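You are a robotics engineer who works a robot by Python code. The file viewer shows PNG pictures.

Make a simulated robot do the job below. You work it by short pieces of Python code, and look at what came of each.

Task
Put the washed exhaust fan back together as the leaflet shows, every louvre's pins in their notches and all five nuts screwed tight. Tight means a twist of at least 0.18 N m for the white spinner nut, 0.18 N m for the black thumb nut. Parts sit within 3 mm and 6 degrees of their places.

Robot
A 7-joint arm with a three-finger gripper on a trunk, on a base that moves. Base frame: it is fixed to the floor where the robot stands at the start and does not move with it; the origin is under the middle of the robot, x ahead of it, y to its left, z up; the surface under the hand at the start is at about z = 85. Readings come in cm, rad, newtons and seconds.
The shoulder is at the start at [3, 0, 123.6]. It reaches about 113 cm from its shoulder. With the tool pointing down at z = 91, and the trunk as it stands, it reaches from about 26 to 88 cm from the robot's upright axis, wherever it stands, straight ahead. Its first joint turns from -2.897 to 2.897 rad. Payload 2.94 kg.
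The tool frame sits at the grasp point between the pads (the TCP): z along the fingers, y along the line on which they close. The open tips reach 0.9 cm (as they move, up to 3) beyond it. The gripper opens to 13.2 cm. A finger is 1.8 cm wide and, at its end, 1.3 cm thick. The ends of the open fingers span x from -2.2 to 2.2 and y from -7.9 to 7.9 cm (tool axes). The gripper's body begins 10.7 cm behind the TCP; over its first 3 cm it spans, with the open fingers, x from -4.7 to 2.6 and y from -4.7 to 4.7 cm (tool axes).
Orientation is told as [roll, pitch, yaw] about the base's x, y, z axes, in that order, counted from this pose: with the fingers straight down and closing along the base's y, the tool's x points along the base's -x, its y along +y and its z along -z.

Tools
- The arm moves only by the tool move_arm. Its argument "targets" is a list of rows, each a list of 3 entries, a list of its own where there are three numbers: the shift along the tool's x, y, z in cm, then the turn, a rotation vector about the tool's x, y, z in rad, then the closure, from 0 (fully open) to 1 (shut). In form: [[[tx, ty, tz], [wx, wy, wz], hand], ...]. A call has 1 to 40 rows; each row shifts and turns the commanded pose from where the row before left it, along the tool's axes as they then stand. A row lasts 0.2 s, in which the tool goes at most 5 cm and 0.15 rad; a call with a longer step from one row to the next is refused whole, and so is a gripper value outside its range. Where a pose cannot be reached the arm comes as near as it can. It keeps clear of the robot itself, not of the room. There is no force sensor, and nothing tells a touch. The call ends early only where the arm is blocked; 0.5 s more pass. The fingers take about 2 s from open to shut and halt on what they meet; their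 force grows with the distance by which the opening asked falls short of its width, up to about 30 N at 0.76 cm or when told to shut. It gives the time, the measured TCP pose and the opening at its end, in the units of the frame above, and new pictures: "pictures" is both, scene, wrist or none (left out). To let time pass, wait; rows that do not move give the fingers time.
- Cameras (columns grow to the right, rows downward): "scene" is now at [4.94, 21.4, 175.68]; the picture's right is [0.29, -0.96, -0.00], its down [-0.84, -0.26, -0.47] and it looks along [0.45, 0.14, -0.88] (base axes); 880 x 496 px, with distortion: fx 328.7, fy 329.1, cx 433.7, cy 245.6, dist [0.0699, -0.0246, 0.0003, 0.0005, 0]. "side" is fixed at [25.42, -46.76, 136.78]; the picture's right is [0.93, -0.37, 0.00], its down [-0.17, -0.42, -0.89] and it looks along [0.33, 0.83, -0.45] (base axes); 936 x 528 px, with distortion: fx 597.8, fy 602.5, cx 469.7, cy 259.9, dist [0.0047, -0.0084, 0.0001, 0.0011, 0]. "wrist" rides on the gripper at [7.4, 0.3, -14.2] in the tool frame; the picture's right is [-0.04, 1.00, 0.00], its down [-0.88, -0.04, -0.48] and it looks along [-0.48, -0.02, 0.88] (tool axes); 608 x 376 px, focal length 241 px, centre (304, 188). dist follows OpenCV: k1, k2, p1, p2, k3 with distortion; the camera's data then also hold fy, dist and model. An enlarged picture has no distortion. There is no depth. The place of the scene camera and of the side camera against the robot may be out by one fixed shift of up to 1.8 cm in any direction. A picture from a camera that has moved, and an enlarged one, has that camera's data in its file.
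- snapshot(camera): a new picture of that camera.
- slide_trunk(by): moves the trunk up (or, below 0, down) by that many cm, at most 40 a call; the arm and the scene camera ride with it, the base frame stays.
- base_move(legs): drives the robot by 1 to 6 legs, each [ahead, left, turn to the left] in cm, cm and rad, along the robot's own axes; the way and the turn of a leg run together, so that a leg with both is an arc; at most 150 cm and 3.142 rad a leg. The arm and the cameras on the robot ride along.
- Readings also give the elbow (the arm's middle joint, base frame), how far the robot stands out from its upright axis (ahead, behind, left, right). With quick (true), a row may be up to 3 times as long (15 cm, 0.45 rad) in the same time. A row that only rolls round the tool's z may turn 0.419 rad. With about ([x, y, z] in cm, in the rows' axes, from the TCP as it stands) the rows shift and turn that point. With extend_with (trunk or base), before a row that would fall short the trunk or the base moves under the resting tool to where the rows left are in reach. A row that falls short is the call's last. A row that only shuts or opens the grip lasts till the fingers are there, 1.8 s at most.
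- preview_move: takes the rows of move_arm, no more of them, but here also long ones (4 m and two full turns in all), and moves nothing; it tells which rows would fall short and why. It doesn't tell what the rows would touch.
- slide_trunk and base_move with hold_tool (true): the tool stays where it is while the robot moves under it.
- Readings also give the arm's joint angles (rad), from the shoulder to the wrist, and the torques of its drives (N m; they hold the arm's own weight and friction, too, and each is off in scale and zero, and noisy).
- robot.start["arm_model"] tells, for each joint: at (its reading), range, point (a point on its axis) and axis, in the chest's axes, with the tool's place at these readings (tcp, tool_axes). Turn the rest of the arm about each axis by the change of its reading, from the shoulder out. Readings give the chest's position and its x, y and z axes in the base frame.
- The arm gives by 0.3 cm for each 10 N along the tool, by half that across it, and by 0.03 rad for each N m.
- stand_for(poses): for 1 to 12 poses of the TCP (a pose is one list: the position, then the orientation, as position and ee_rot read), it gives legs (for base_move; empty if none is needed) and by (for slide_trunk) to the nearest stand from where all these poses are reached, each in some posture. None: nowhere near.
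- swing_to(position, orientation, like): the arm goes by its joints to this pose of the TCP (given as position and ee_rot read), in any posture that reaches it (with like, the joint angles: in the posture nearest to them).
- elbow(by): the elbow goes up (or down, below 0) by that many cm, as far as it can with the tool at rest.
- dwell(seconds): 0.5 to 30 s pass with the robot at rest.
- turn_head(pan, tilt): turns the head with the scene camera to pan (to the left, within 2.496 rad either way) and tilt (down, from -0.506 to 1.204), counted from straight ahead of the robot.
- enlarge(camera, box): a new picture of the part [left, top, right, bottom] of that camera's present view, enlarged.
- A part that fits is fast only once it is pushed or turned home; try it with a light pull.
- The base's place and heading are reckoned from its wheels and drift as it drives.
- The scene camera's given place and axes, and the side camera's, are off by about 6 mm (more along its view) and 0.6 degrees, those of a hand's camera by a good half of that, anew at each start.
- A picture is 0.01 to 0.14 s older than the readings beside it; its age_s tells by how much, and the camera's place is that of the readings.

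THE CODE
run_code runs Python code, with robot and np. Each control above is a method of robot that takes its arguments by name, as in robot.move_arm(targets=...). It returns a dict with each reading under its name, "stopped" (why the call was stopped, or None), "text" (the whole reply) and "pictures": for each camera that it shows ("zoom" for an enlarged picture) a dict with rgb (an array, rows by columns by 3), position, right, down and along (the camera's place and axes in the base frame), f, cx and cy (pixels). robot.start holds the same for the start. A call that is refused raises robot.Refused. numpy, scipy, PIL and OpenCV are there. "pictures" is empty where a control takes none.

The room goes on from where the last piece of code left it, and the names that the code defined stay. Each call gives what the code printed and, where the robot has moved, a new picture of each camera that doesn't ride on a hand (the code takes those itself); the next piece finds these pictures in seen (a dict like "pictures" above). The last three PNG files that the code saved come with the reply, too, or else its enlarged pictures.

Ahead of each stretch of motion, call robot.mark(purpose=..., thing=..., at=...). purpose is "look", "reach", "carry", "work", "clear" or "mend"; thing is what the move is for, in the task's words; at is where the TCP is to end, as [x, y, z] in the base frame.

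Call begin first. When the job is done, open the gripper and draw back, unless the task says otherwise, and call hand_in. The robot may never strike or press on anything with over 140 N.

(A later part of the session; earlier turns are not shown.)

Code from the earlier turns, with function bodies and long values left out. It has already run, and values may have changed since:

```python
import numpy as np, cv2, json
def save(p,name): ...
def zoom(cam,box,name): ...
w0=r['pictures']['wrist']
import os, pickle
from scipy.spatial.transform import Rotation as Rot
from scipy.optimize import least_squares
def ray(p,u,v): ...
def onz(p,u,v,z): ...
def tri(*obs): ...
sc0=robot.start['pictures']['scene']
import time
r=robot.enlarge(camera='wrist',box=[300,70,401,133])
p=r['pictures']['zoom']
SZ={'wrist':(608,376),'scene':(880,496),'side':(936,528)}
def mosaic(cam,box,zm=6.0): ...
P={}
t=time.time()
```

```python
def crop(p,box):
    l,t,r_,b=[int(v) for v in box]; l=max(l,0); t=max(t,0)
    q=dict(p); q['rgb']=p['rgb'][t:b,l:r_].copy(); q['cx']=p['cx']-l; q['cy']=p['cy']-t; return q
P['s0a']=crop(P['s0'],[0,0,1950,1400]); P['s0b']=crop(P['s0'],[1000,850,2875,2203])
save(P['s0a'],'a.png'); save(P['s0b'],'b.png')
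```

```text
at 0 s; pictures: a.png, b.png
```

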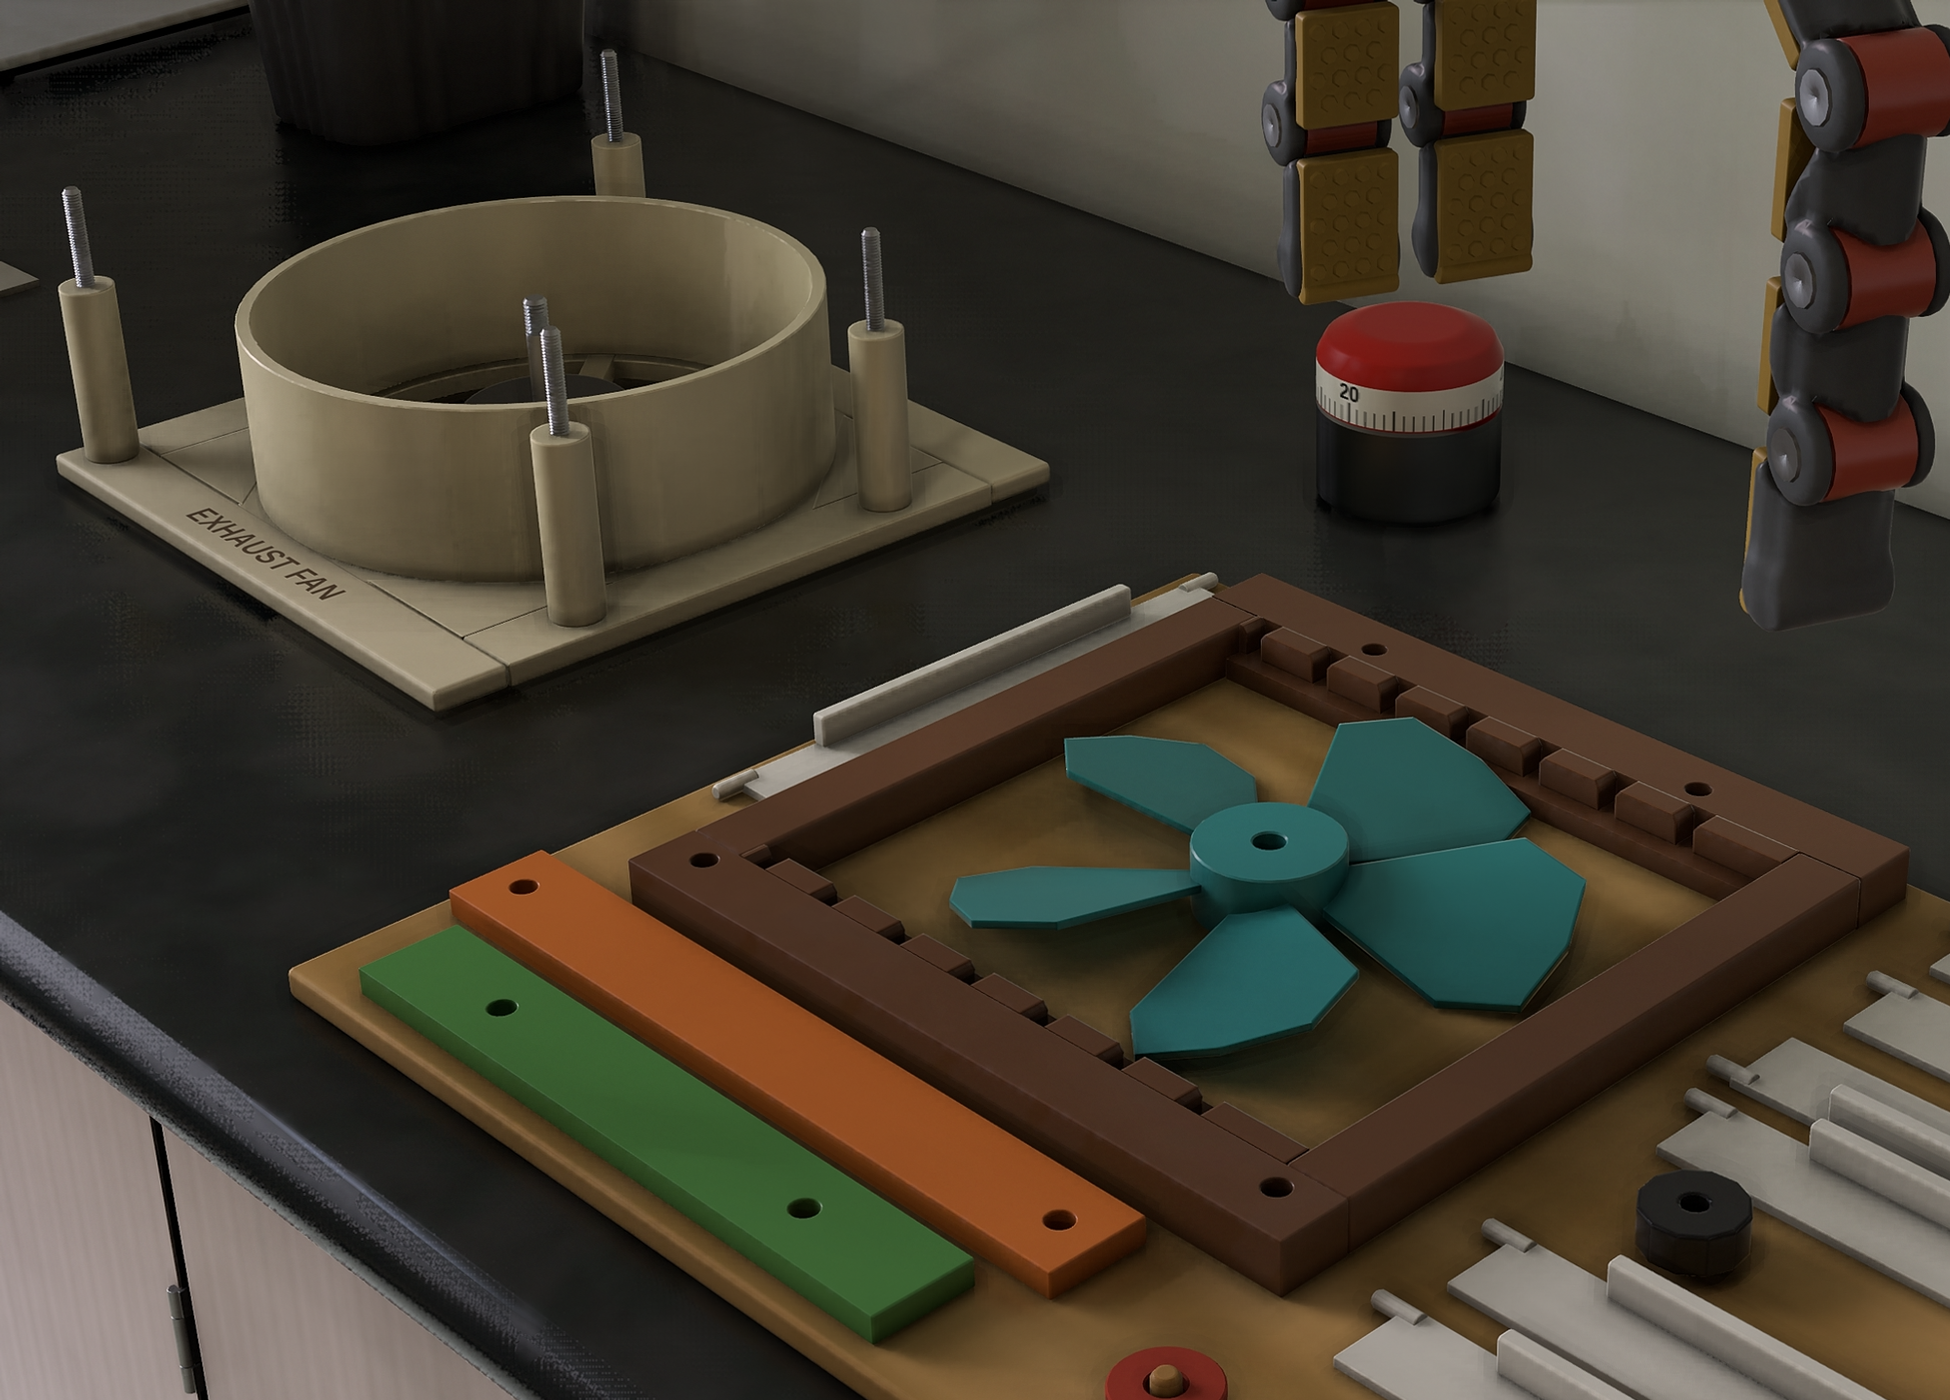

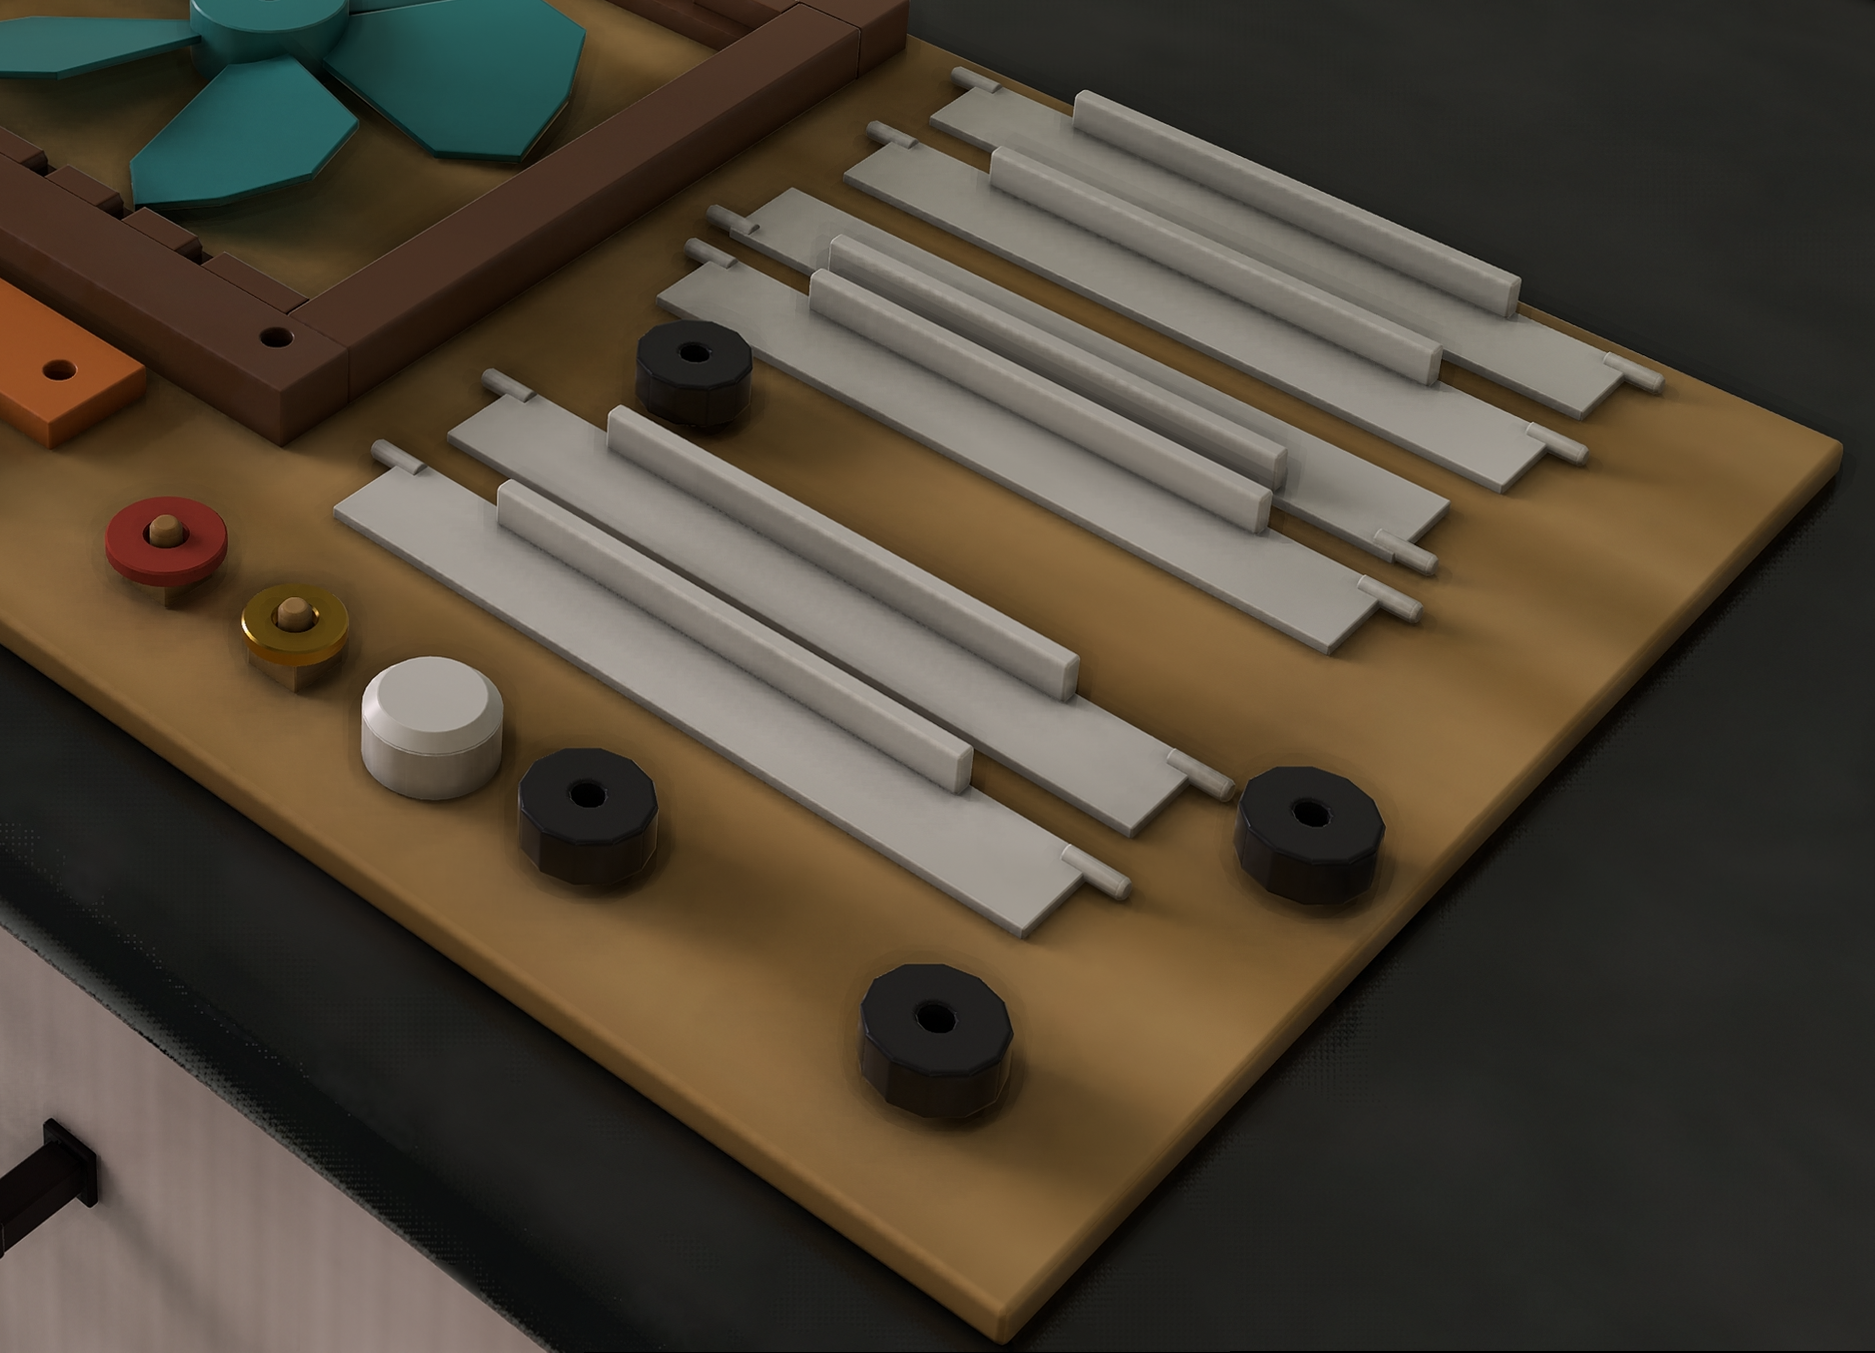

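```python
OBS={}
OBS['c0']=dict(fFL=(919,526),fFR=(1346,478),fBL=(959,155),fBR=(1181,133),oL=(854,605),oR=(1289,559),gL=(958,670),gR=(1210,642),fan=(1101,311),
 redpeg=(1432,592),brasspeg=(1510,583),white=(1586,574),n1=(1670,565),n2=(1831,547),n3=(1814,376),n4=(1458,353),
 sFL=(52,459),sBL=(110,78),sBR=(542,124),sFR=(537,339),shaft=(334,283),tFL=(822,736),tFR=(1916,613),
 L1l=(1431,523),L1r=(1783,485),L2l=(1415,456),L2r=(1760,420),L3l=(1383,328),L3r=(1718,294),L4l=(1351,233),L5l=(1354,209),L6l=(1340,152),L6r=(1658,123),
 hFL=(101,573),hFR=(601,540),hBR=(603,138),fcFL=(887,516),fcBL=(845,146),fcBR=(1286,102),fcFR=(1382,494))
OBS['c0'].pop('fcFL')
OBS['s0a']=dict(fFL=(704,860),fFR=(1276,1187),fBL=(1374,650),fBR=(1697,789),oL=(523,887),oR=(1059,1220),gL=(501,1007),gR=(804,1208),fan=(1269,840),
 sFL=(71,189),sBL=(609,52),sBR=(870,230),sFR=(550,329),shaft=(535,300),tFL=(290,971),hFL=(57,457),hFR=(437,693),hBR=(1049,464),fcBL=(1262,574),fcBR=(1910,848),fcFR=(1283,1241),fcFL=(629,859))
OBS['s0b']=dict(redpeg=(165,521),brasspeg=(293,604),white=(432,694),n1=(587,794),n2=(936,1017),n3=(1310,813),n4=(694,352),tFR=(1004,1325),tBR=(1842,443),
 L1l=(334,512),L1r=(1023,931),L2l=(447,435),L2r=(1132,831),L3l=(656,299),L3r=(1330,648),L4l=(793,188),L4r=(1449,502),L5l=(844,175),L5r=(1502,488),L6l=(930,119),L6r=(1582,414),
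 p1l=(377,447),p1r=(1126,890),r1l=(506,484),r1r=(965,748),r3l=(818,273),r3r=(1265,491),r4l=(837,240),r4r=(1280,450))
OBS['w0']=dict(fFL=(1875,297),fFR=(1026,694),fBL=(1742,1079),oL=(2005,70),oR=(1105,503),gR=(1248,263),fan=(1496,869),redpeg=(848,520),brasspeg=(710,588),white=(578,655),
 n1=(446,718),n2=(196,845),n3=(291,1128),n4=(853,991),tFR=(37,790),tBR=(517,1543),L1l=(847,674),L1r=(292,938),L2l=(890,793),L2r=(350,1038),L3l=(965,1004),L3r=(454,1217),
 L4l=(1034,1147),L4r=(544,1343),L5l=(1031,1188),L5r=(546,1376),L6l=(1041,1279),L6r=(588,1445),p1l=(899,735),p1r=(304,1008),r1l=(783,798),r1r=(410,971),r3l=(904,1108),r3r=(562,1251),r4l=(935,1140),r4r=(596,1280),
 fcFL=(1941,208),fcBL=(1956,1036),fcFR=(958,668))
def camR(p):
    R=np.column_stack([p['right'],p['down'],p['along']]).astype(float); U,_,Vt=np.linalg.svd(R); return U@Vt
def proj(p,X):
    X=np.asarray(X,float); c=(X-p['position'])@camR(p)
    return np.stack([p['cx']+p['f']*c[...,0]/c[...,2],p['cy']+p.get('fy',p['f'])*c[...,1]/c[...,2]],-1)
def corr(p,d):
    R=camR(p); R2=R@Rot.from_rotvec(d[3:]).as_matrix(); q=dict(p); q['position']=np.array(p['position'])+R@d[:3]
    q['right'],q['down'],q['along']=R2[:,0],R2[:,1],R2[:,2]; return q
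names=sorted({n for k in OBS for n in OBS[k] if sum(n in OBS[j] for j in OBS)>1})
X0=np.array([tri(*[(P[k],*OBS[k][n]) for k in OBS if n in OBS[k]])[0] for n in names])
ci={'c0':0,'s0a':1,'s0b':1,'w0':2}
level=[['fFL','fFR','fBL','fBR','fcFL','fcBL','fcBR','fcFR'],['oL','oR','gL','gR'],['n1','n2','n3','n4'],['sFL','sBL','sBR','sFR'],['L1l','L1r','L2l','L2r','L3l','L3r','L4l','L4r','L5l','L5r','L6l','L6r'],['tFL','tFR','tBR'],['hFL','hFR','hBR']]
def res(x):
    d=x[:18].reshape(3,6); X=dict(zip(names,x[18:].reshape(-1,3))); r=[]
    for k in OBS:
        q=corr(P[k],d[ci[k]]); ns=[n for n in OBS[k] if n in X]
        r+=list((proj(q,np.array([X[n] for n in ns]))-np.array([OBS[k][n] for n in ns])).ravel()/1.2)
    for i,(a,b) in enumerate([(1.0,0.008),(1.0,0.008),(0.25,0.005)]): r+=list(d[i,:3]/a)+list(d[i,3:]/b)
    for g in level:
        z=np.array([X[n][2] for n in g]); r+=list((z-z.mean())/0.03)
    return np.array(r)
s=least_squares(res,np.r_[np.zeros(18),X0.ravel()],loss='soft_l1')
D0=s.x[:18].reshape(3,6); XA=dict(zip(names,s.x[18:].reshape(-1,3)))
print(D0, np.sqrt(np.mean(s.fun**2)))
a0=0.409; Rc=Rot.from_euler('z',a0).as_matrix()
for n in names: print(n,XA[n],'uv',(XA[n]@Rc)[:2])
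for a,b in [('sFL','sBL'),('fFL','fFR'),('oL','oR'),('sFR','sBR'),('fBL','fBR'),('gL','gR'),('sFL','sFR'),('fFR','fBR'),('p1l','p1r'),('L1l','L1r'),('r1l','r1r')]: print(a,b,np.linalg.norm(XA[a]-XA[b]))
```

```text
[[-0.261 -0.03   0.152 -0.008  0.005 -0.002]
 [ 0.49   1.317  0.345  0.003 -0.004  0.004]
 [-0.004  0.007 -0.068  0.008 -0.002 -0.   ]] 1.1229127470999123
L1l [50.61  11.33  85.009] uv [50.941 -9.731]
L1r [57.843 -5.257 85.042] uv [ 50.982 -27.827]
L2l [54.063 12.857 85.023] uv [54.717 -9.703]
L2r [61.294 -3.756 85.029] uv [ 54.745 -27.822]
L3l [60.964 15.857 85.018] uv [62.242 -9.696]
L3r [68.205 -0.756 85.031] uv [ 62.279 -27.818]
L4l [66.321 18.754 85.041] uv [68.309 -9.168]
L4r [73.626  2.255 85.038] uv [ 68.45  -27.212]
L5l [67.879 18.865 85.025] uv [69.783 -9.686]
L5r [75.075  2.26  85.022] uv [ 69.782 -27.783]
L6l [71.324 20.296 85.031] uv [73.513 -9.743]
L6r [78.503  3.758 85.02 ] uv [ 73.523 -27.773]
brasspeg [47.935  7.191 86.402] uv [ 46.841 -12.466]
fBL [64.009 40.131 86.415] uv [74.689 11.365]
fBR [68.94  28.958 86.419] uv [74.77  -0.848]
fFL [42.419 35.568 86.425] uv [53.066 15.765]
fFR [51.107 16.01  86.422] uv [53.259 -5.635]
fan [56.6   30.137 86.854] uv [63.916  5.142]
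fcBL [62.807 46.221 86.411] uv [76.008 17.431]
fcBR [72.713 23.917 86.419] uv [76.227 -6.973]
fcFL [40.591 36.399 86.417] uv [51.718 17.255]
fcFR [50.475 14.061 86.417] uv [51.904 -7.172]
gL [36.116 31.626 85.647] uv [45.714 14.655]
gR [40.996 20.4   85.64 ] uv [45.728  2.413]
hBR [60.309 59.633 84.983] uv [79.05 30.73]
hFL [28.824 73.448 84.968] uv [55.656 55.927]
hFR [37.817 50.702 84.985] uv [54.862 31.481]
n1 [51.112 -0.094 86.363] uv [ 46.859 -20.413]
n2 [54.4   -7.559 86.363] uv [ 46.907 -28.57 ]
n3 [63.808 -5.768 86.358] uv [ 56.251 -30.668]
n4 [59.83  11.937 86.361] uv [ 59.643 -12.841]
oL [37.827 37.396 85.631] uv [49.579 19.268]
oR [46.366 17.725 85.638] uv [49.591 -2.176]
p1l [52.375 12.981 85.066] uv [53.218 -8.919]
p1r [60.212 -5.123 85.101] uv [ 53.208 -28.647]
r1l [53.896  9.511 86.078] uv [ 53.233 -12.708]
r1r [58.683 -1.603 86.224] uv [ 53.205 -24.809]
r3l [64.225 13.965 86.09 ] uv [ 64.481 -12.728]
r3r [68.999  2.879 86.254] uv [ 64.453 -24.799]
r4l [65.409 15.102 86.018] uv [ 66.02  -12.156]
r4r [70.242  4.03  86.187] uv [ 66.051 -24.238]
redpeg [46.409 10.752 86.387] uv [46.857 -8.592]
sBL [50.556 80.585 94.658] uv [78.434 53.833]
sBR [54.254 58.774 94.668] uv [73.153 32.35 ]
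sFL [30.665 72.771 94.662] uv [57.076 54.573]
sFR [42.902 54.261 94.668] uv [60.942 32.724]
shaft [44.621 66.657 90.826] uv [67.45  43.413]
tBR [83.634  0.988 84.661] uv [ 77.129 -32.354]
tFL [31.47  36.974 84.666] uv [43.579 21.409]
tFR [ 52.931 -12.466  84.613] uv [ 43.607 -32.488]
white [49.519  3.654 86.343] uv [ 46.888 -16.341]
sFL sBL 21.370780864316306
fFL fFR 21.400412220707683
oL oR 21.44426158837099
sFR sBR 12.216387417408093
fBL fBR 12.2124290107856
gL gR 12.241587125791824
sFL sFR 22.18890490005234
fFR fBR 22.03775618985501
p1l p1r 19.727531240859765
L1l L1r 18.09609159637343
r1l r1r 12.10222691174375
at 0 s; pictures: none, as the robot has not moved
```

```python
def W(u,v,z): return Rc@np.array([u,v,z],float)
poses=[list(W(*p))+[0,0,a0+y] for p,y in [((78.4,53.8,97),1.57),((57,54.6,97),1.57),((67.5,43.4,90),1.57),((75.8,-18.7,88),1.57),((46.9,-28.6,88),1.57),((56.3,-30.7,88),1.0),((45.7,8.5,88),1.57),((76,43,96),1.57),((78.4,53.8,106),1.57)]]
print(robot.stand_for(poses=poses)['text'])
for b in [(3,19),(4,17),(5,17)]:
    print(b,[round(float(np.linalg.norm(np.array(p[:2])-W(*b,0)[:2])),1) for p in poses])
print(robot.base_move.__doc__, robot.move_arm.__doc__)
```

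```text
legs: [[0.0, 30.0, 0.0]]
by: 0.0
(3, 19) [83.0, 64.7, 69.0, 82.0, 64.8, 72.9, 44.0, 76.8, 83.0]
(4, 17) [83.0, 65.0, 68.8, 80.2, 62.6, 70.8, 42.6, 76.6, 83.0]
(5, 17) [82.1, 64.2, 67.8, 79.3, 61.9, 70.0, 41.6, 75.6, 82.1]
None None
at 0 s; pictures: scene, side
```

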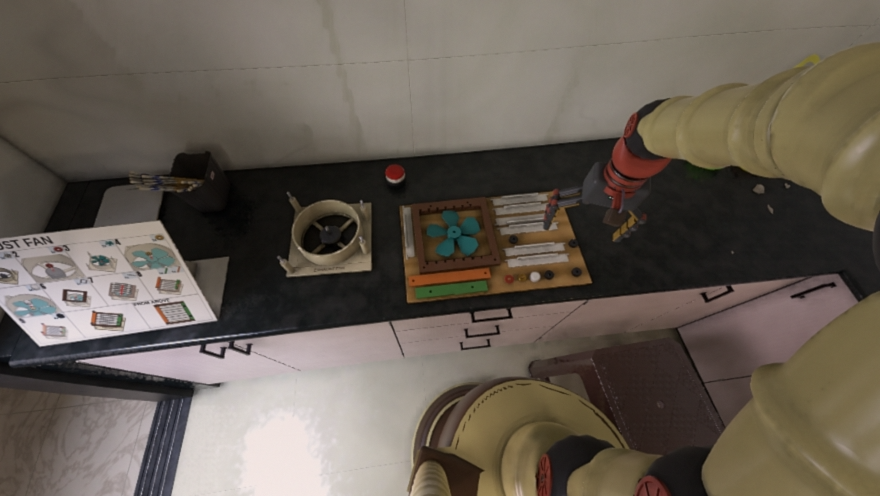

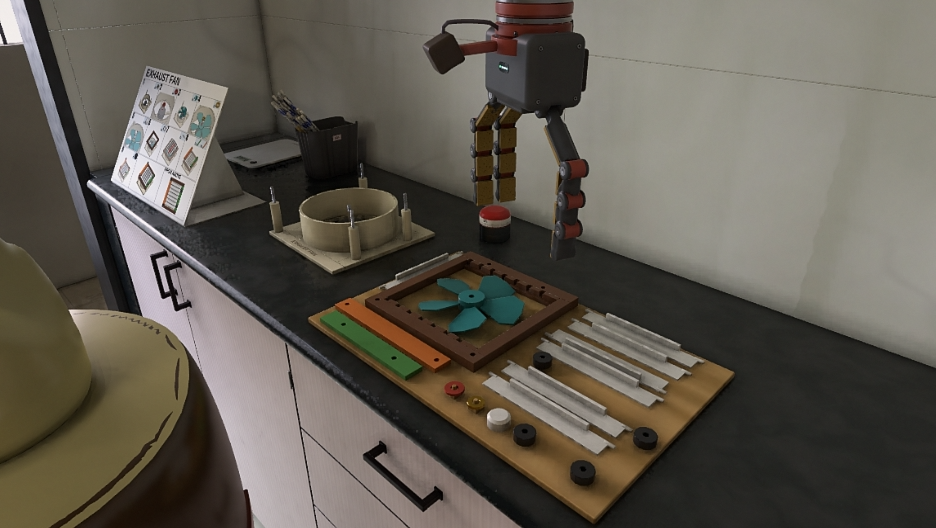

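```python
R0=np.diag([-1.,1,-1])
def Rof(rpy): return Rot.from_euler('xyz',rpy).as_matrix()@R0
def rpyof(R): return Rot.from_matrix(R@R0).as_euler('xyz')
def Rdown(yaw): return Rof([0,0,yaw])
ST={}
def note_state(r):
    ST['r']=r; ST['p']=np.array(r['position'],float); ST['R']=Rof(r['ee_rot']); ST['gap']=r['finger_gap']
note_state(robot.start)
for k in ('w0',): P[k]['tool']=(ST['p'].copy(),ST['R'].copy())
print((w0['position']-ST['p'])@ST['R'], ST['R'].T@camR(w0))
P['w0f']=mosaic('wrist',[80,150,240,345])
robot.mark(purpose='reach',thing='red washer: a stand that reaches both the tray and the housing',at=[42.5,40.6,113.1])
r=robot.base_move(legs=[[1.95,18.43,0.445]])
print(r['text']); note_state(r)
w=robot.snapshot(camera='wrist')['pictures']['wrist']; save(w,'a.png')
print((w['position']-ST['p'])@ST['R'], ST['R'].T@camR(w))
```

```text
[  7.494   0.323 -14.283] [[-0.044 -0.879 -0.475]
 [ 0.999 -0.039 -0.021]
 [-0.001 -0.476  0.88 ]]
time_s: 2.1
position: [42.19, 40.76, 113.13]
ee_rot: [-0.004, 0.003, 0.461]
finger_gap: 13.2
joint angles: [-0.017, 0.026, 0.375, 1.909, -0.002, 0.829, 0.017]
joint torques: [1.59, -17.79, -19.99, -11.81, -0.02, -0.15, 0.03]
elbow: [12.04, 25.17, 165.38]
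trunk travel left (down, up): [-30.0, 24.0]
robot x, y, heading: [-2.19, 17.95, 0.461]
stands out: [55.2, 28.5, 29.7, 27.0]
chest position: [-1.85, 18.21, 123.71]
chest axes: [[0.8961, 0.4439, -0.0037], [-0.4439, 0.8961, -0.0018], [0.0026, 0.0032, 1.0]]
head pan, tilt: [0.295, 1.072]
[  7.324   0.3   -14.179] [[-0.043 -0.879 -0.474]
 [ 0.999 -0.038 -0.021]
 [ 0.    -0.475  0.88 ]]
at 2 s; pictures: scene, side, a.png
```

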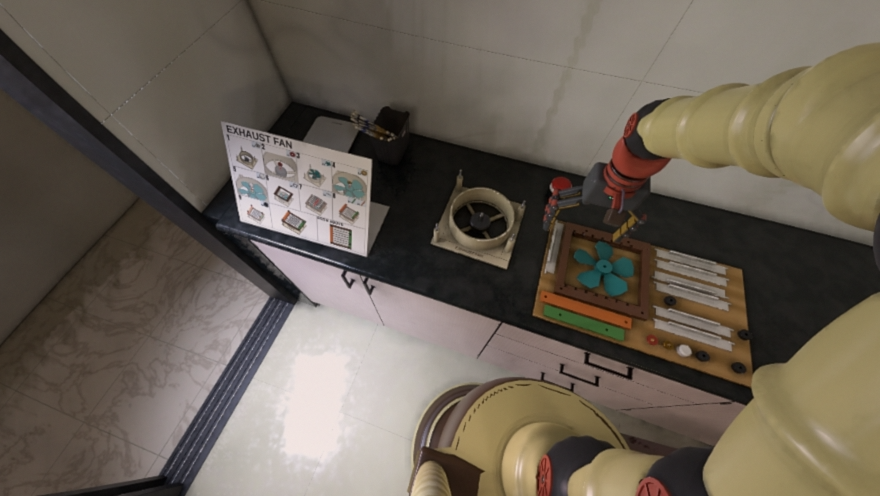

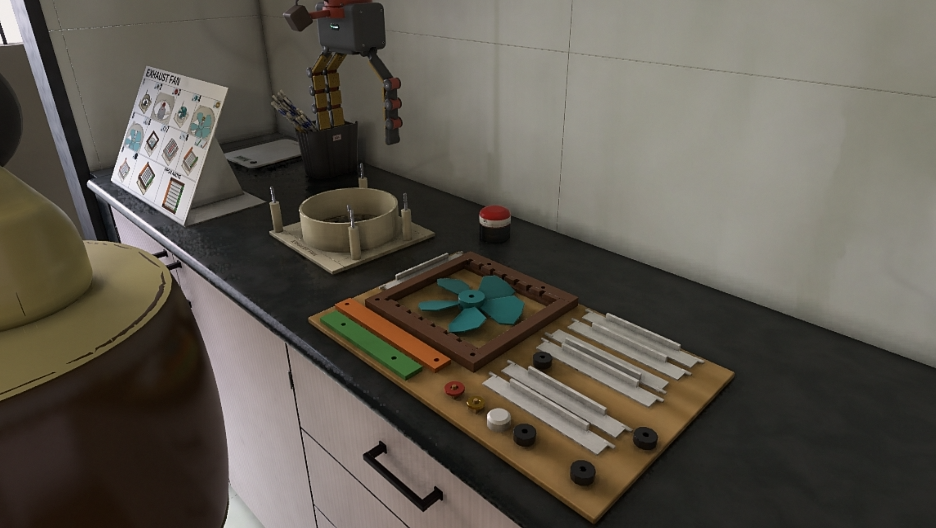

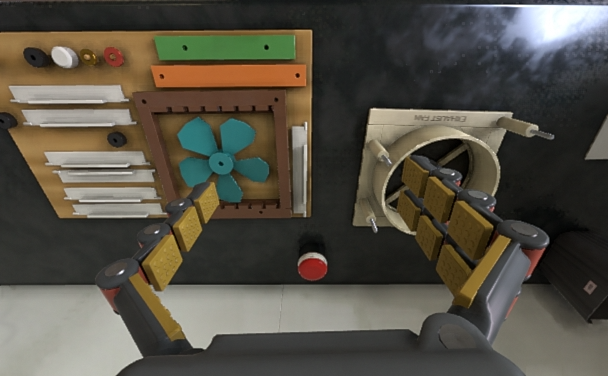

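```python
def shot(key,cam,box):
    p=mosaic(cam,box); p['tool']=(ST['p'].copy(),ST['R'].copy()); p['gap']=ST['gap']; p['stand']=1; P[key]=p; return p
shot('w1',"wrist",[15,25,320,225]); shot('w1h','wrist',[345,100,560,240])
shot('c1','scene',[425,165,760,390])
shot('s1','side',[290,40,420,150])
save(P['w1'],'a.png'); save(P['w1h'],'b.png')
print(robot.snapshot(camera='side')['pictures']['side']['position'],P['c1']['position'])
```

```text
[ 25.42 -46.76 136.78] [ -7.23  39.34 175.67]
at 2 s; pictures: a.png, b.png
```

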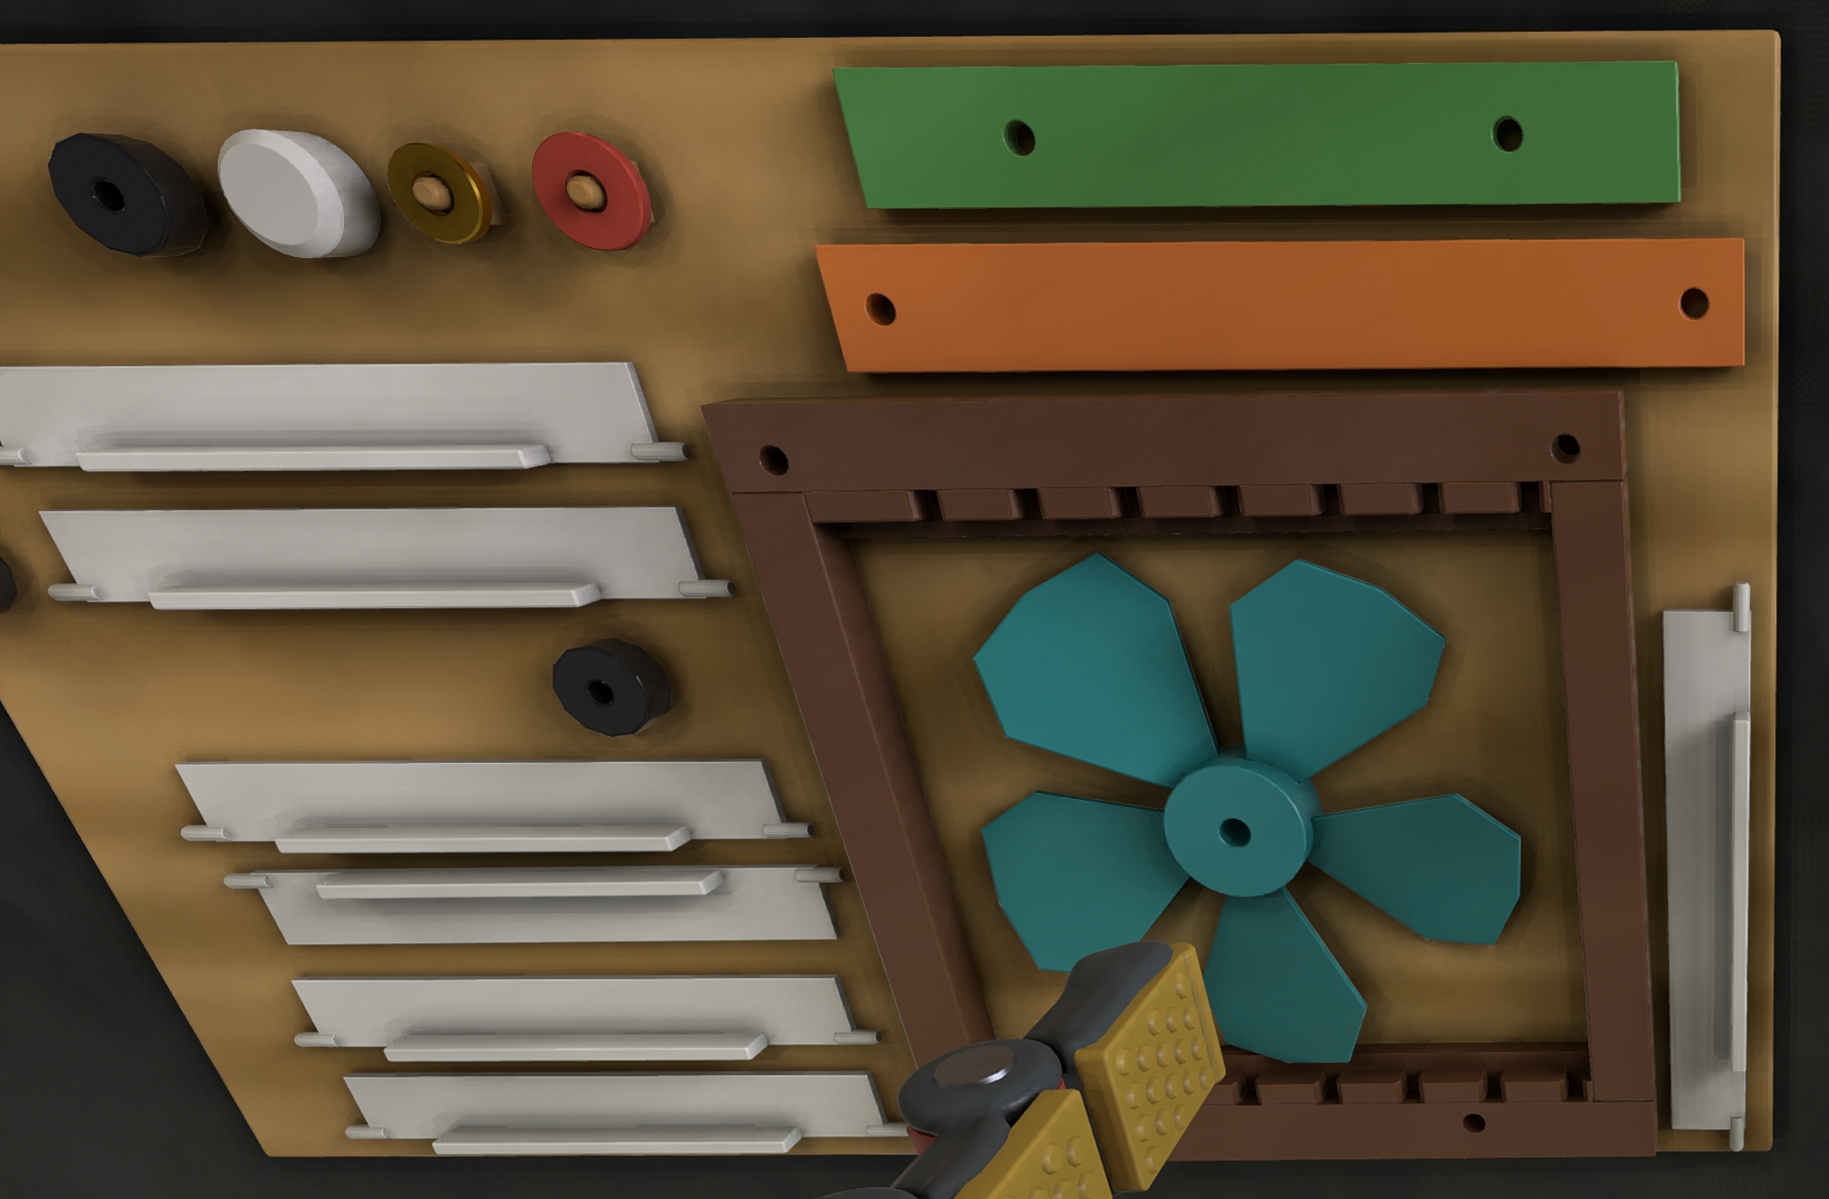

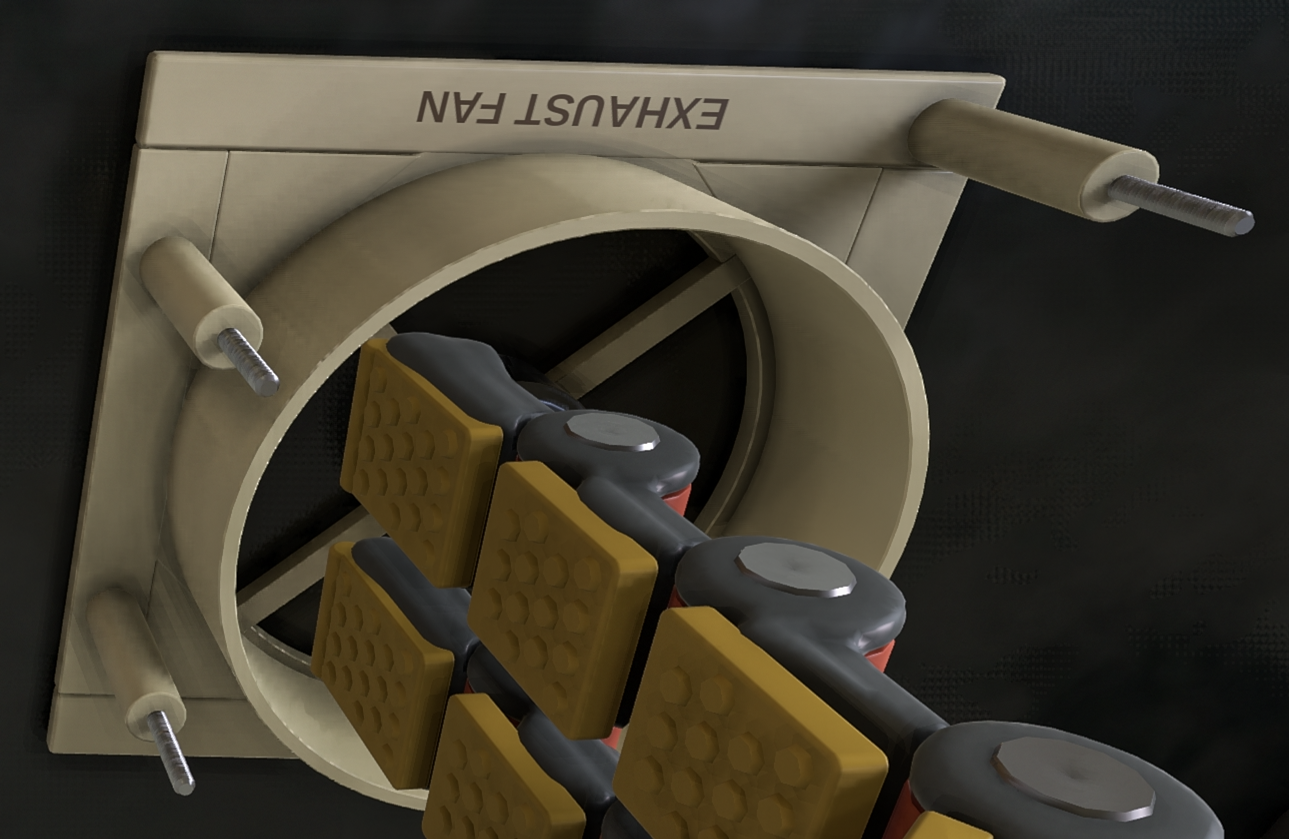

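```python
from scipy.ndimage import map_coordinates, gaussian_filter
def _img(p):
    if '_g' not in p: p['_g']=cv2.GaussianBlur(p['rgb'].astype(np.float32),(0,0),0.8)
    return p['_g']
def samp(p,uv):
    g=_img(p); m=(uv-0.5).astype(np.float32)
    return cv2.remap(g,m[...,0],m[...,1],cv2.INTER_LINEAR,borderMode=cv2.BORDER_REPLICATE)
def edges(p,uv,n,w,pol=0,vec=None):
    s=np.arange(-w,w+0.01,0.25); v=samp(p,uv[:,None,:]+s[None,:,None]*n[:,None,:])
    g=(v[:,4:]-v[:,:-4]); s2=s[2:-2]
    if vec is not None: m=g@np.array(vec,np.float32)
    elif pol: m=pol*g.sum(-1)/1.7
    else: m=np.linalg.norm(g,axis=-1)
    m=m*(1-0.35*(s2/w)**2)
    i=m.argmax(1); off=np.zeros(len(uv)); st=m.max(1)
    for k in range(len(uv)):
        a,b=max(i[k]-4,0),min(i[k]+5,len(s2)); ww=np.maximum(m[k,a:b]-0.5*st[k],0)
        off[k]=(ww@s2[a:b])/max(ww.sum(),1e-9)
    return uv+off[:,None]*n, st
def circ(X,r,t,R=None):
    c=np.stack([r*np.cos(t),r*np.sin(t),0*t],-1)
    return np.asarray(X)+(c if R is None else c@R.T)
def fitc(p,X,r,w=6,pol=0,vec=None,t=None,fixr=False,R=None,minst=2.0,its=4):
    X=np.array(X,float); t=np.linspace(0,2*np.pi,72,endpoint=False) if t is None else np.asarray(t)
    Rr=np.eye(3) if R is None else R
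    for it in range(its):
        uv=proj(p,circ(X,r,t,R)); tg=proj(p,circ(X,r,t+1e-3,R))-uv; n=np.stack([tg[:,1],-tg[:,0]],-1); n/=np.linalg.norm(n,axis=1)[:,None]
        n*=np.sign(((uv-proj(p,X))*n).sum(1))[:,None]
        e,st=edges(p,uv,n,max(w*0.6**it,2.0),pol,vec); h,wd=p['rgb'].shape[:2]
        ok=(st>minst)&(e[:,0]>1)&(e[:,1]>1)&(e[:,0]<wd-1)&(e[:,1]<h-1)
        if ok.sum()<6: return None
        f=lambda x:((proj(p,circ(X+Rr@[x[0],x[1],0],r+(0 if fixr else x[2]),t[ok],R))-e[ok])*n[ok]).sum(1)
        s=least_squares(f,np.zeros(3),loss='cauchy',f_scale=0.6); X=X+Rr@[s.x[0],s.x[1],0]; r=r+(0 if fixr else s.x[2])
    return dict(X=X,r=r,uv=proj(p,X),med=np.median(np.abs(s.fun)),inl=(np.abs(s.fun)<1).sum()/len(t),e=e[ok])
def tiles(items,size=110,sc=2,ncol=8):
    out=[]
    for p,uv,pts,lab in items:
        l,t=int(uv[0]-size/2),int(uv[1]-size/2)
        im=cv2.warpAffine(p['rgb'],np.array([[sc,0,-l*sc+(sc-1)/2],[0,sc,-t*sc+(sc-1)/2]],float),(int(size*sc),int(size*sc)),flags=cv2.INTER_CUBIC)
        im=(255*(im/255.)**0.7).astype(np.uint8)
        for q in pts: cv2.circle(im,(int(((q[0]-l)*sc-0.5)*16),int(((q[1]-t)*sc-0.5)*16)),10,(0,255,0),-1,cv2.LINE_AA,4)
        cv2.putText(im,lab,(3,12),cv2.FONT_HERSHEY_SIMPLEX,0.45,(255,255,0),1,cv2.LINE_AA); out.append(im)
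    ncol=min(ncol,len(out))
    while len(out)%ncol: out.append(np.zeros_like(out[0]))
    return np.vstack([np.hstack(out[i:i+ncol]) for i in range(0,len(out),ncol)])
OBS['w1']=dict(gR=(1019,137),gL=(1508,134),oR=(880,309),oL=(1694,303),fFR=(773,459),fFL=(1565,448),fBL=(1474,1123),fan=(1235,832),n1=(107,194),n4=(598,691),white=(271,194),
  L1l=(630,363),L2l=(676,507),L2r=(39,511),L3l=(762,760),L3r=(176,765),L4l=(836,938),L4r=(288,943),L5l=(835,976),L5r=(292,980),L6l=(869,1073),L6r=(344,1077),fcFR=(702,406),fcFL=(1622,392),fcBL=(1655,1155),tFL=(1777,33))
OBS['w1h']=dict(sFL=(1243,226),sFR=(268,385),sBR=(184,788),hFR=(153,53),hFL=(1003,77),hBR=(48,750))
RAD=dict(fFL=.36,fFR=.36,fBL=.36,fBR=.36,oL=.36,oR=.36,gL=.36,gR=.36,fan=.43,n1=.33,n2=.33,n3=.33,n4=.33)
it=[]; out={}
for k in OBS:
    for n in RAD:
        if n in OBS[k]:
            X=onz(P[k],*OBS[k][n],XA[n][2]+(0.8 if k[0] in 'cs' else 0)); f=fitc(P[k],X,RAD[n],w=4,pol=1,minst=1)
            if f: out.setdefault(n,[]).append((k,round(f['r'],3),round(f['inl'],2),(f['uv']-OBS[k][n]).round(1).tolist())); 
            if f and f['inl']>0.6: OBS[k][n]=tuple(f['uv'])
for n in out: print(n,out[n])
```

```text
fFL [('c0', np.float64(0.371), np.float64(1.0), [0.0, 0.3]), ('s0a', np.float64(0.381), np.float64(1.0), [-0.1, 0.2]), ('w0', np.float64(0.39), np.float64(1.0), [1.3, 0.1]), ('w1', np.float64(0.379), np.float64(1.0), [0.9, 1.3])]
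fFR [('c0', np.float64(0.368), np.float64(1.0), [1.0, 0.4]), ('s0a', np.float64(0.388), np.float64(1.0), [0.2, 0.3]), ('w0', np.float64(0.385), np.float64(1.0), [0.3, 0.8]), ('w1', np.float64(0.378), np.float64(1.0), [1.1, 1.4])]
fBL [('c0', np.float64(0.371), np.float64(1.0), [0.1, 0.9]), ('s0a', np.float64(0.379), np.float64(1.0), [0.2, -0.3]), ('w0', np.float64(0.383), np.float64(1.0), [0.0, 0.4]), ('w1', np.float64(0.379), np.float64(1.0), [0.3, 0.2])]
fBR [('c0', np.float64(0.366), np.float64(1.0), [0.3, 0.7]), ('s0a', np.float64(0.382), np.float64(1.0), [1.2, 0.2])]
oL [('c0', np.float64(0.373), np.float64(1.0), [1.0, 0.8]), ('s0a', np.float64(0.384), np.float64(1.0), [0.4, -0.1]), ('w0', np.float64(0.395), np.float64(1.0), [0.6, 0.3]), ('w1', np.float64(0.368), np.float64(1.0), [0.6, 0.7])]
oR [('c0', np.float64(0.37), np.float64(1.0), [0.5, 0.1]), ('s0a', np.float64(0.39), np.float64(1.0), [0.3, 0.1]), ('w0', np.float64(0.387), np.float64(1.0), [1.4, 0.9]), ('w1', np.float64(0.382), np.float64(1.0), [0.8, 0.6])]
gL [('c0', np.float64(0.373), np.float64(1.0), [-0.0, 0.6]), ('s0a', np.float64(0.389), np.float64(1.0), [0.5, 0.8]), ('w1', np.float64(0.378), np.float64(1.0), [-0.4, 0.2])]
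gR [('c0', np.float64(0.372), np.float64(1.0), [0.9, 0.9]), ('s0a', np.float64(0.391), np.float64(1.0), [-0.1, 0.3]), ('w0', np.float64(0.389), np.float64(1.0), [1.5, 0.6]), ('w1', np.float64(0.382), np.float64(1.0), [0.5, 1.1])]
fan [('c0', np.float64(0.455), np.float64(1.0), [0.3, 0.1]), ('s0a', np.float64(0.449), np.float64(0.96), [0.3, 1.9]), ('w0', np.float64(0.457), np.float64(0.96), [0.0, 0.6]), ('w1', np.float64(0.46), np.float64(1.0), [0.3, 0.8])]
n1 [('c0', np.float64(0.356), np.float64(1.0), [0.6, 0.6]), ('s0b', np.float64(0.336), np.float64(1.0), [1.2, 1.4]), ('w0', np.float64(0.356), np.float64(0.99), [1.8, 3.4]), ('w1', np.float64(0.33), np.float64(1.0), [2.6, 1.8])]
n2 [('c0', np.float64(0.338), np.float64(1.0), [1.5, 1.0]), ('s0b', np.float64(0.338), np.float64(1.0), [0.6, 1.8]), ('w0', np.float64(0.337), np.float64(0.99), [0.3, 1.0])]
n3 [('c0', np.float64(0.345), np.float64(1.0), [0.6, 0.4]), ('s0b', np.float64(0.335), np.float64(1.0), [2.0, 1.4]), ('w0', np.float64(0.351), np.float64(0.97), [0.3, 0.7])]
n4 [('c0', np.float64(0.351), np.float64(1.0), [0.3, 0.1]), ('s0b', np.float64(0.332), np.float64(1.0), [0.9, 1.8]), ('w0', np.float64(0.349), np.float64(0.86), [1.3, 1.1]), ('w1', np.float64(0.333), np.float64(1.0), [3.0, 1.4])]
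at 2 s; pictures: none, as the robot has not moved
```

```python
def Rs(s): return Rot.from_rotvec([s[3],s[4],0]).as_matrix()@Rdown(s[5])
def state_of(p,R,yaw_near,c):
    z=-R[:,2]; ax=np.cross([0,0,1],z); sn=np.linalg.norm(ax); tv=ax/max(sn,1e-12)*np.arctan2(sn,z[2])
    M=Rot.from_rotvec(-tv).as_matrix()@R@R0; y=np.arctan2(M[1,0],M[0,0]); y+=2*np.pi*np.round((yaw_near-y)/(2*np.pi))
    return np.array([*p,tv[0],tv[1],y,c])
CM=state_of(ST['p'],ST['R'],0.46,0.0); LOG=[]
def K(p=None,yaw=None,c=None,tilt=None,base=None,d=None):
    s=(CM if base is None else base).copy()
    if p is not None: s[:3]=p
    if d is not None: s[:3]+=d
    if yaw is not None: s[5]=yaw
    if c is not None: s[6]=c
    if tilt is not None: s[3:5]=tilt
    return s
def plan(keys,v=4.2,w=0.14,blend=4.0,ease=True,start=None):
    ks=[CM.copy() if start is None else start]+[np.array(k,float) for k in keys]
    cost=lambda a,b:max(np.linalg.norm(b[:3]-a[:3])/v,np.linalg.norm(b[3:6]-a[3:6])/w,abs(b[6]-a[6])/0.11,1e-6)
    pts=[ks[0]]
    for i in range(1,len(ks)-1):
        a,b,c=ks[i-1],ks[i],ks[i+1]; la=np.linalg.norm(b[:3]-a[:3]); lc=np.linalg.norm(c[:3]-b[:3])
        fa=min(0.45,blend/max(la,1e-6)); fc=min(0.45,blend/max(lc,1e-6)); p0=b+(a-b)*fa; p2=b+(c-b)*fc
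        for t in np.linspace(0,1,12): pts.append((1-t)**2*p0+2*t*(1-t)*b+t*t*p2)
    pts.append(ks[-1]); pts=np.array(pts); T=np.r_[0,np.cumsum([cost(pts[i],pts[i+1]) for i in range(len(pts)-1)])]
    L=T[-1]; n=int(np.ceil(L))
    sp=np.ones(max(n,1))
    if ease and L>1.0:
        while True:
            i=np.arange(n); sp=np.minimum(1,np.minimum((i+1)/2.5,(n-i)/3.0))
            if sp.sum()>=L: break
            n+=1
    tt=np.cumsum(sp)/sp.sum()*L
    return [np.array([np.interp(t,T,pts[:,j]) for j in range(7)]) for t in tt]
def rows_of(states,start=None):
    a=CM if start is None else start; rows=[]
    for b in states:
        Ra,Rb=Rs(a),Rs(b); sh=Ra.T@(b[:3]-a[:3]); rv=Rot.from_matrix(Ra.T@Rb).as_rotvec()
        sh[np.abs(sh)<1e-9]=0; rv[np.abs(rv)<1e-9]=0
        rows.append([[float(x) for x in sh],[float(x) for x in rv],float(np.clip(b[6],0,1))]); a=b
    return rows
def run(states,quiet=False):
    global CM
    for i in range(0,len(states),40):
        ch=states[i:i+40]; r=robot.move_arm(targets=rows_of(ch)); CM=ch[-1].copy(); note_state(r)
        m=state_of(ST['p'],ST['R'],CM[5],CM[6]); LOG.append((CM.copy(),m,r['joint angles'],r['joint torques'],r['finger_gap'],r['time_s']))
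        if not quiet: print('t',r['time_s'],'n',len(ch),'cmd',CM,'err',(m-CM)[:6],'gap',r['finger_gap'],'\n  q',r['joint angles'],'tau',r['joint torques'],'trunk',r['trunk travel left (down, up)'])
        if r['stopped']: print('STOPPED',r['stopped'],r['text']); return r
    return r
def go(*keys,**kw): return run(plan(keys,**kw))
def prev(*keys,**kw):
    st=plan(keys,**kw); print(len(st),robot.preview_move(targets=rows_of(st[:40]))['text'])
YL=a0-np.pi/2
tgt=K(p=[*XA['redpeg'][:2],95.5],yaw=YL,c=0.66,tilt=[0,0])
prev(tgt)
robot.mark(purpose='reach',thing='red washer',at=[46.4,10.75,89.0])
r=go(tgt); print(r['text'])
w=robot.snapshot(camera='wrist')['pictures']['wrist']; save(w,'a.png')
print((w['position']-ST['p'])@ST['R'], (w['position']-CM[:3])@Rs(CM))
```

```text
14 every row is in reach
t 6.1 n 14 cmd [46.409 10.752 95.5    0.     0.    -1.162  0.66 ] err [ 0.171  0.018  0.06   0.003 -0.003 -0.   ] gap 4.44 
  q [0.646, 0.239, 0.569, 1.876, 0.01, 0.454, 0.967] tau [0.74, -20.36, -20.18, -8.47, -0.15, -0.14, 0.08] trunk [-30.0, 24.0]
time_s: 6.1
position: [46.58, 10.77, 95.56]
ee_rot: [0.004, 0.002, -1.162]
finger_gap: 4.44
joint angles: [0.646, 0.239, 0.569, 1.876, 0.01, 0.454, 0.967]
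joint torques: [0.74, -20.36, -20.18, -8.47, -0.15, -0.14, 0.08]
elbow: [24.49, 14.83, 157.84]
joints allow a turn about the tool's z of: [1.92, -3.84]
trunk travel left (down, up): [-30.0, 24.0]
robot x, y, heading: [-2.18, 17.93, 0.459]
stands out: [47.0, 28.5, 29.2, 34.4]
chest position: [-1.6, 17.86, 123.67]
chest axes: [[0.8962, 0.4436, -0.0034], [-0.4436, 0.8962, 0.0012], [0.0036, 0.0004, 1.0]]
head pan, tilt: [0.295, 1.072]
[  7.386   0.356 -14.094] [  7.306   0.465 -14.17 ]
at 6 s; pictures: scene, side, a.png
```

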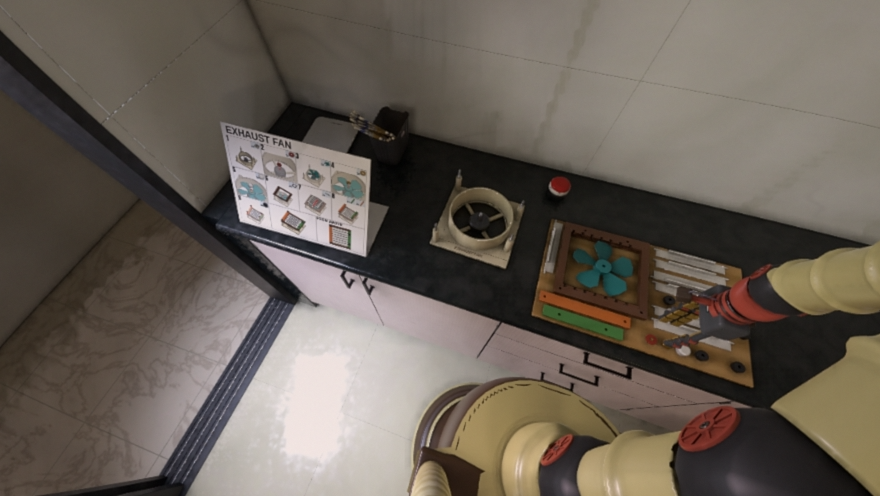

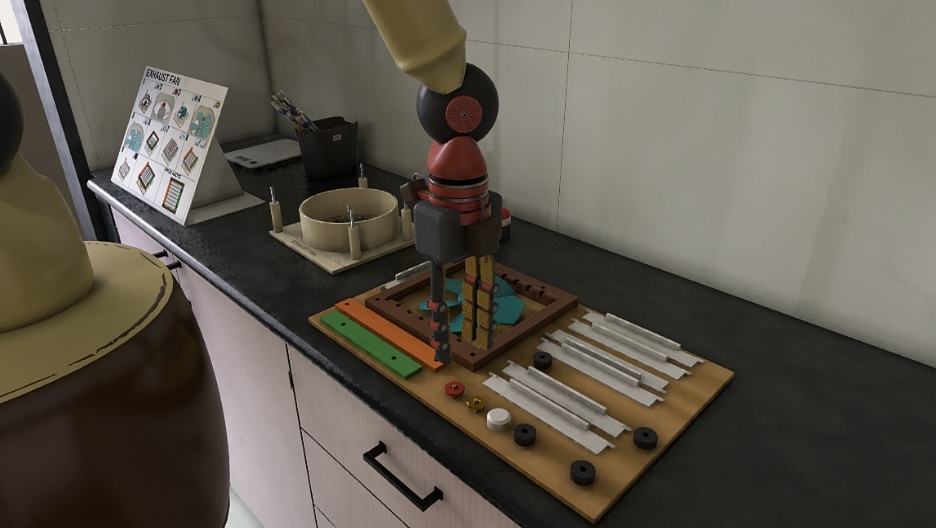

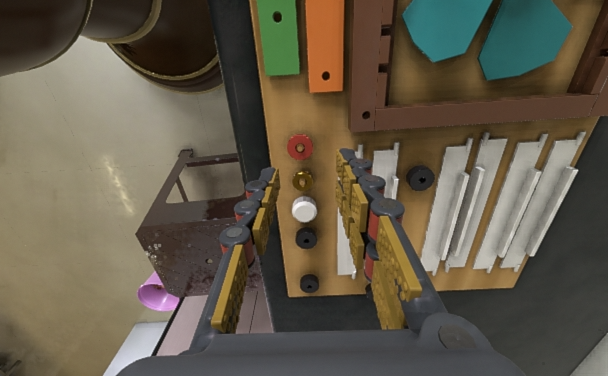

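```python
shot('w2','wrist',[250,0,605,300]); P['w2']['cm']=CM.copy()
shot('s2','side',[400,280,556,420])
shot('c2','scene',[630,270,776,385])
save(crop(P['w2'],[0,0,1150,1800]),'a.png'); save(P['s2'],'b.png'); save(P['c2'],'c.png')
```

```text
at 6 s; pictures: a.png, b.png, c.png
```

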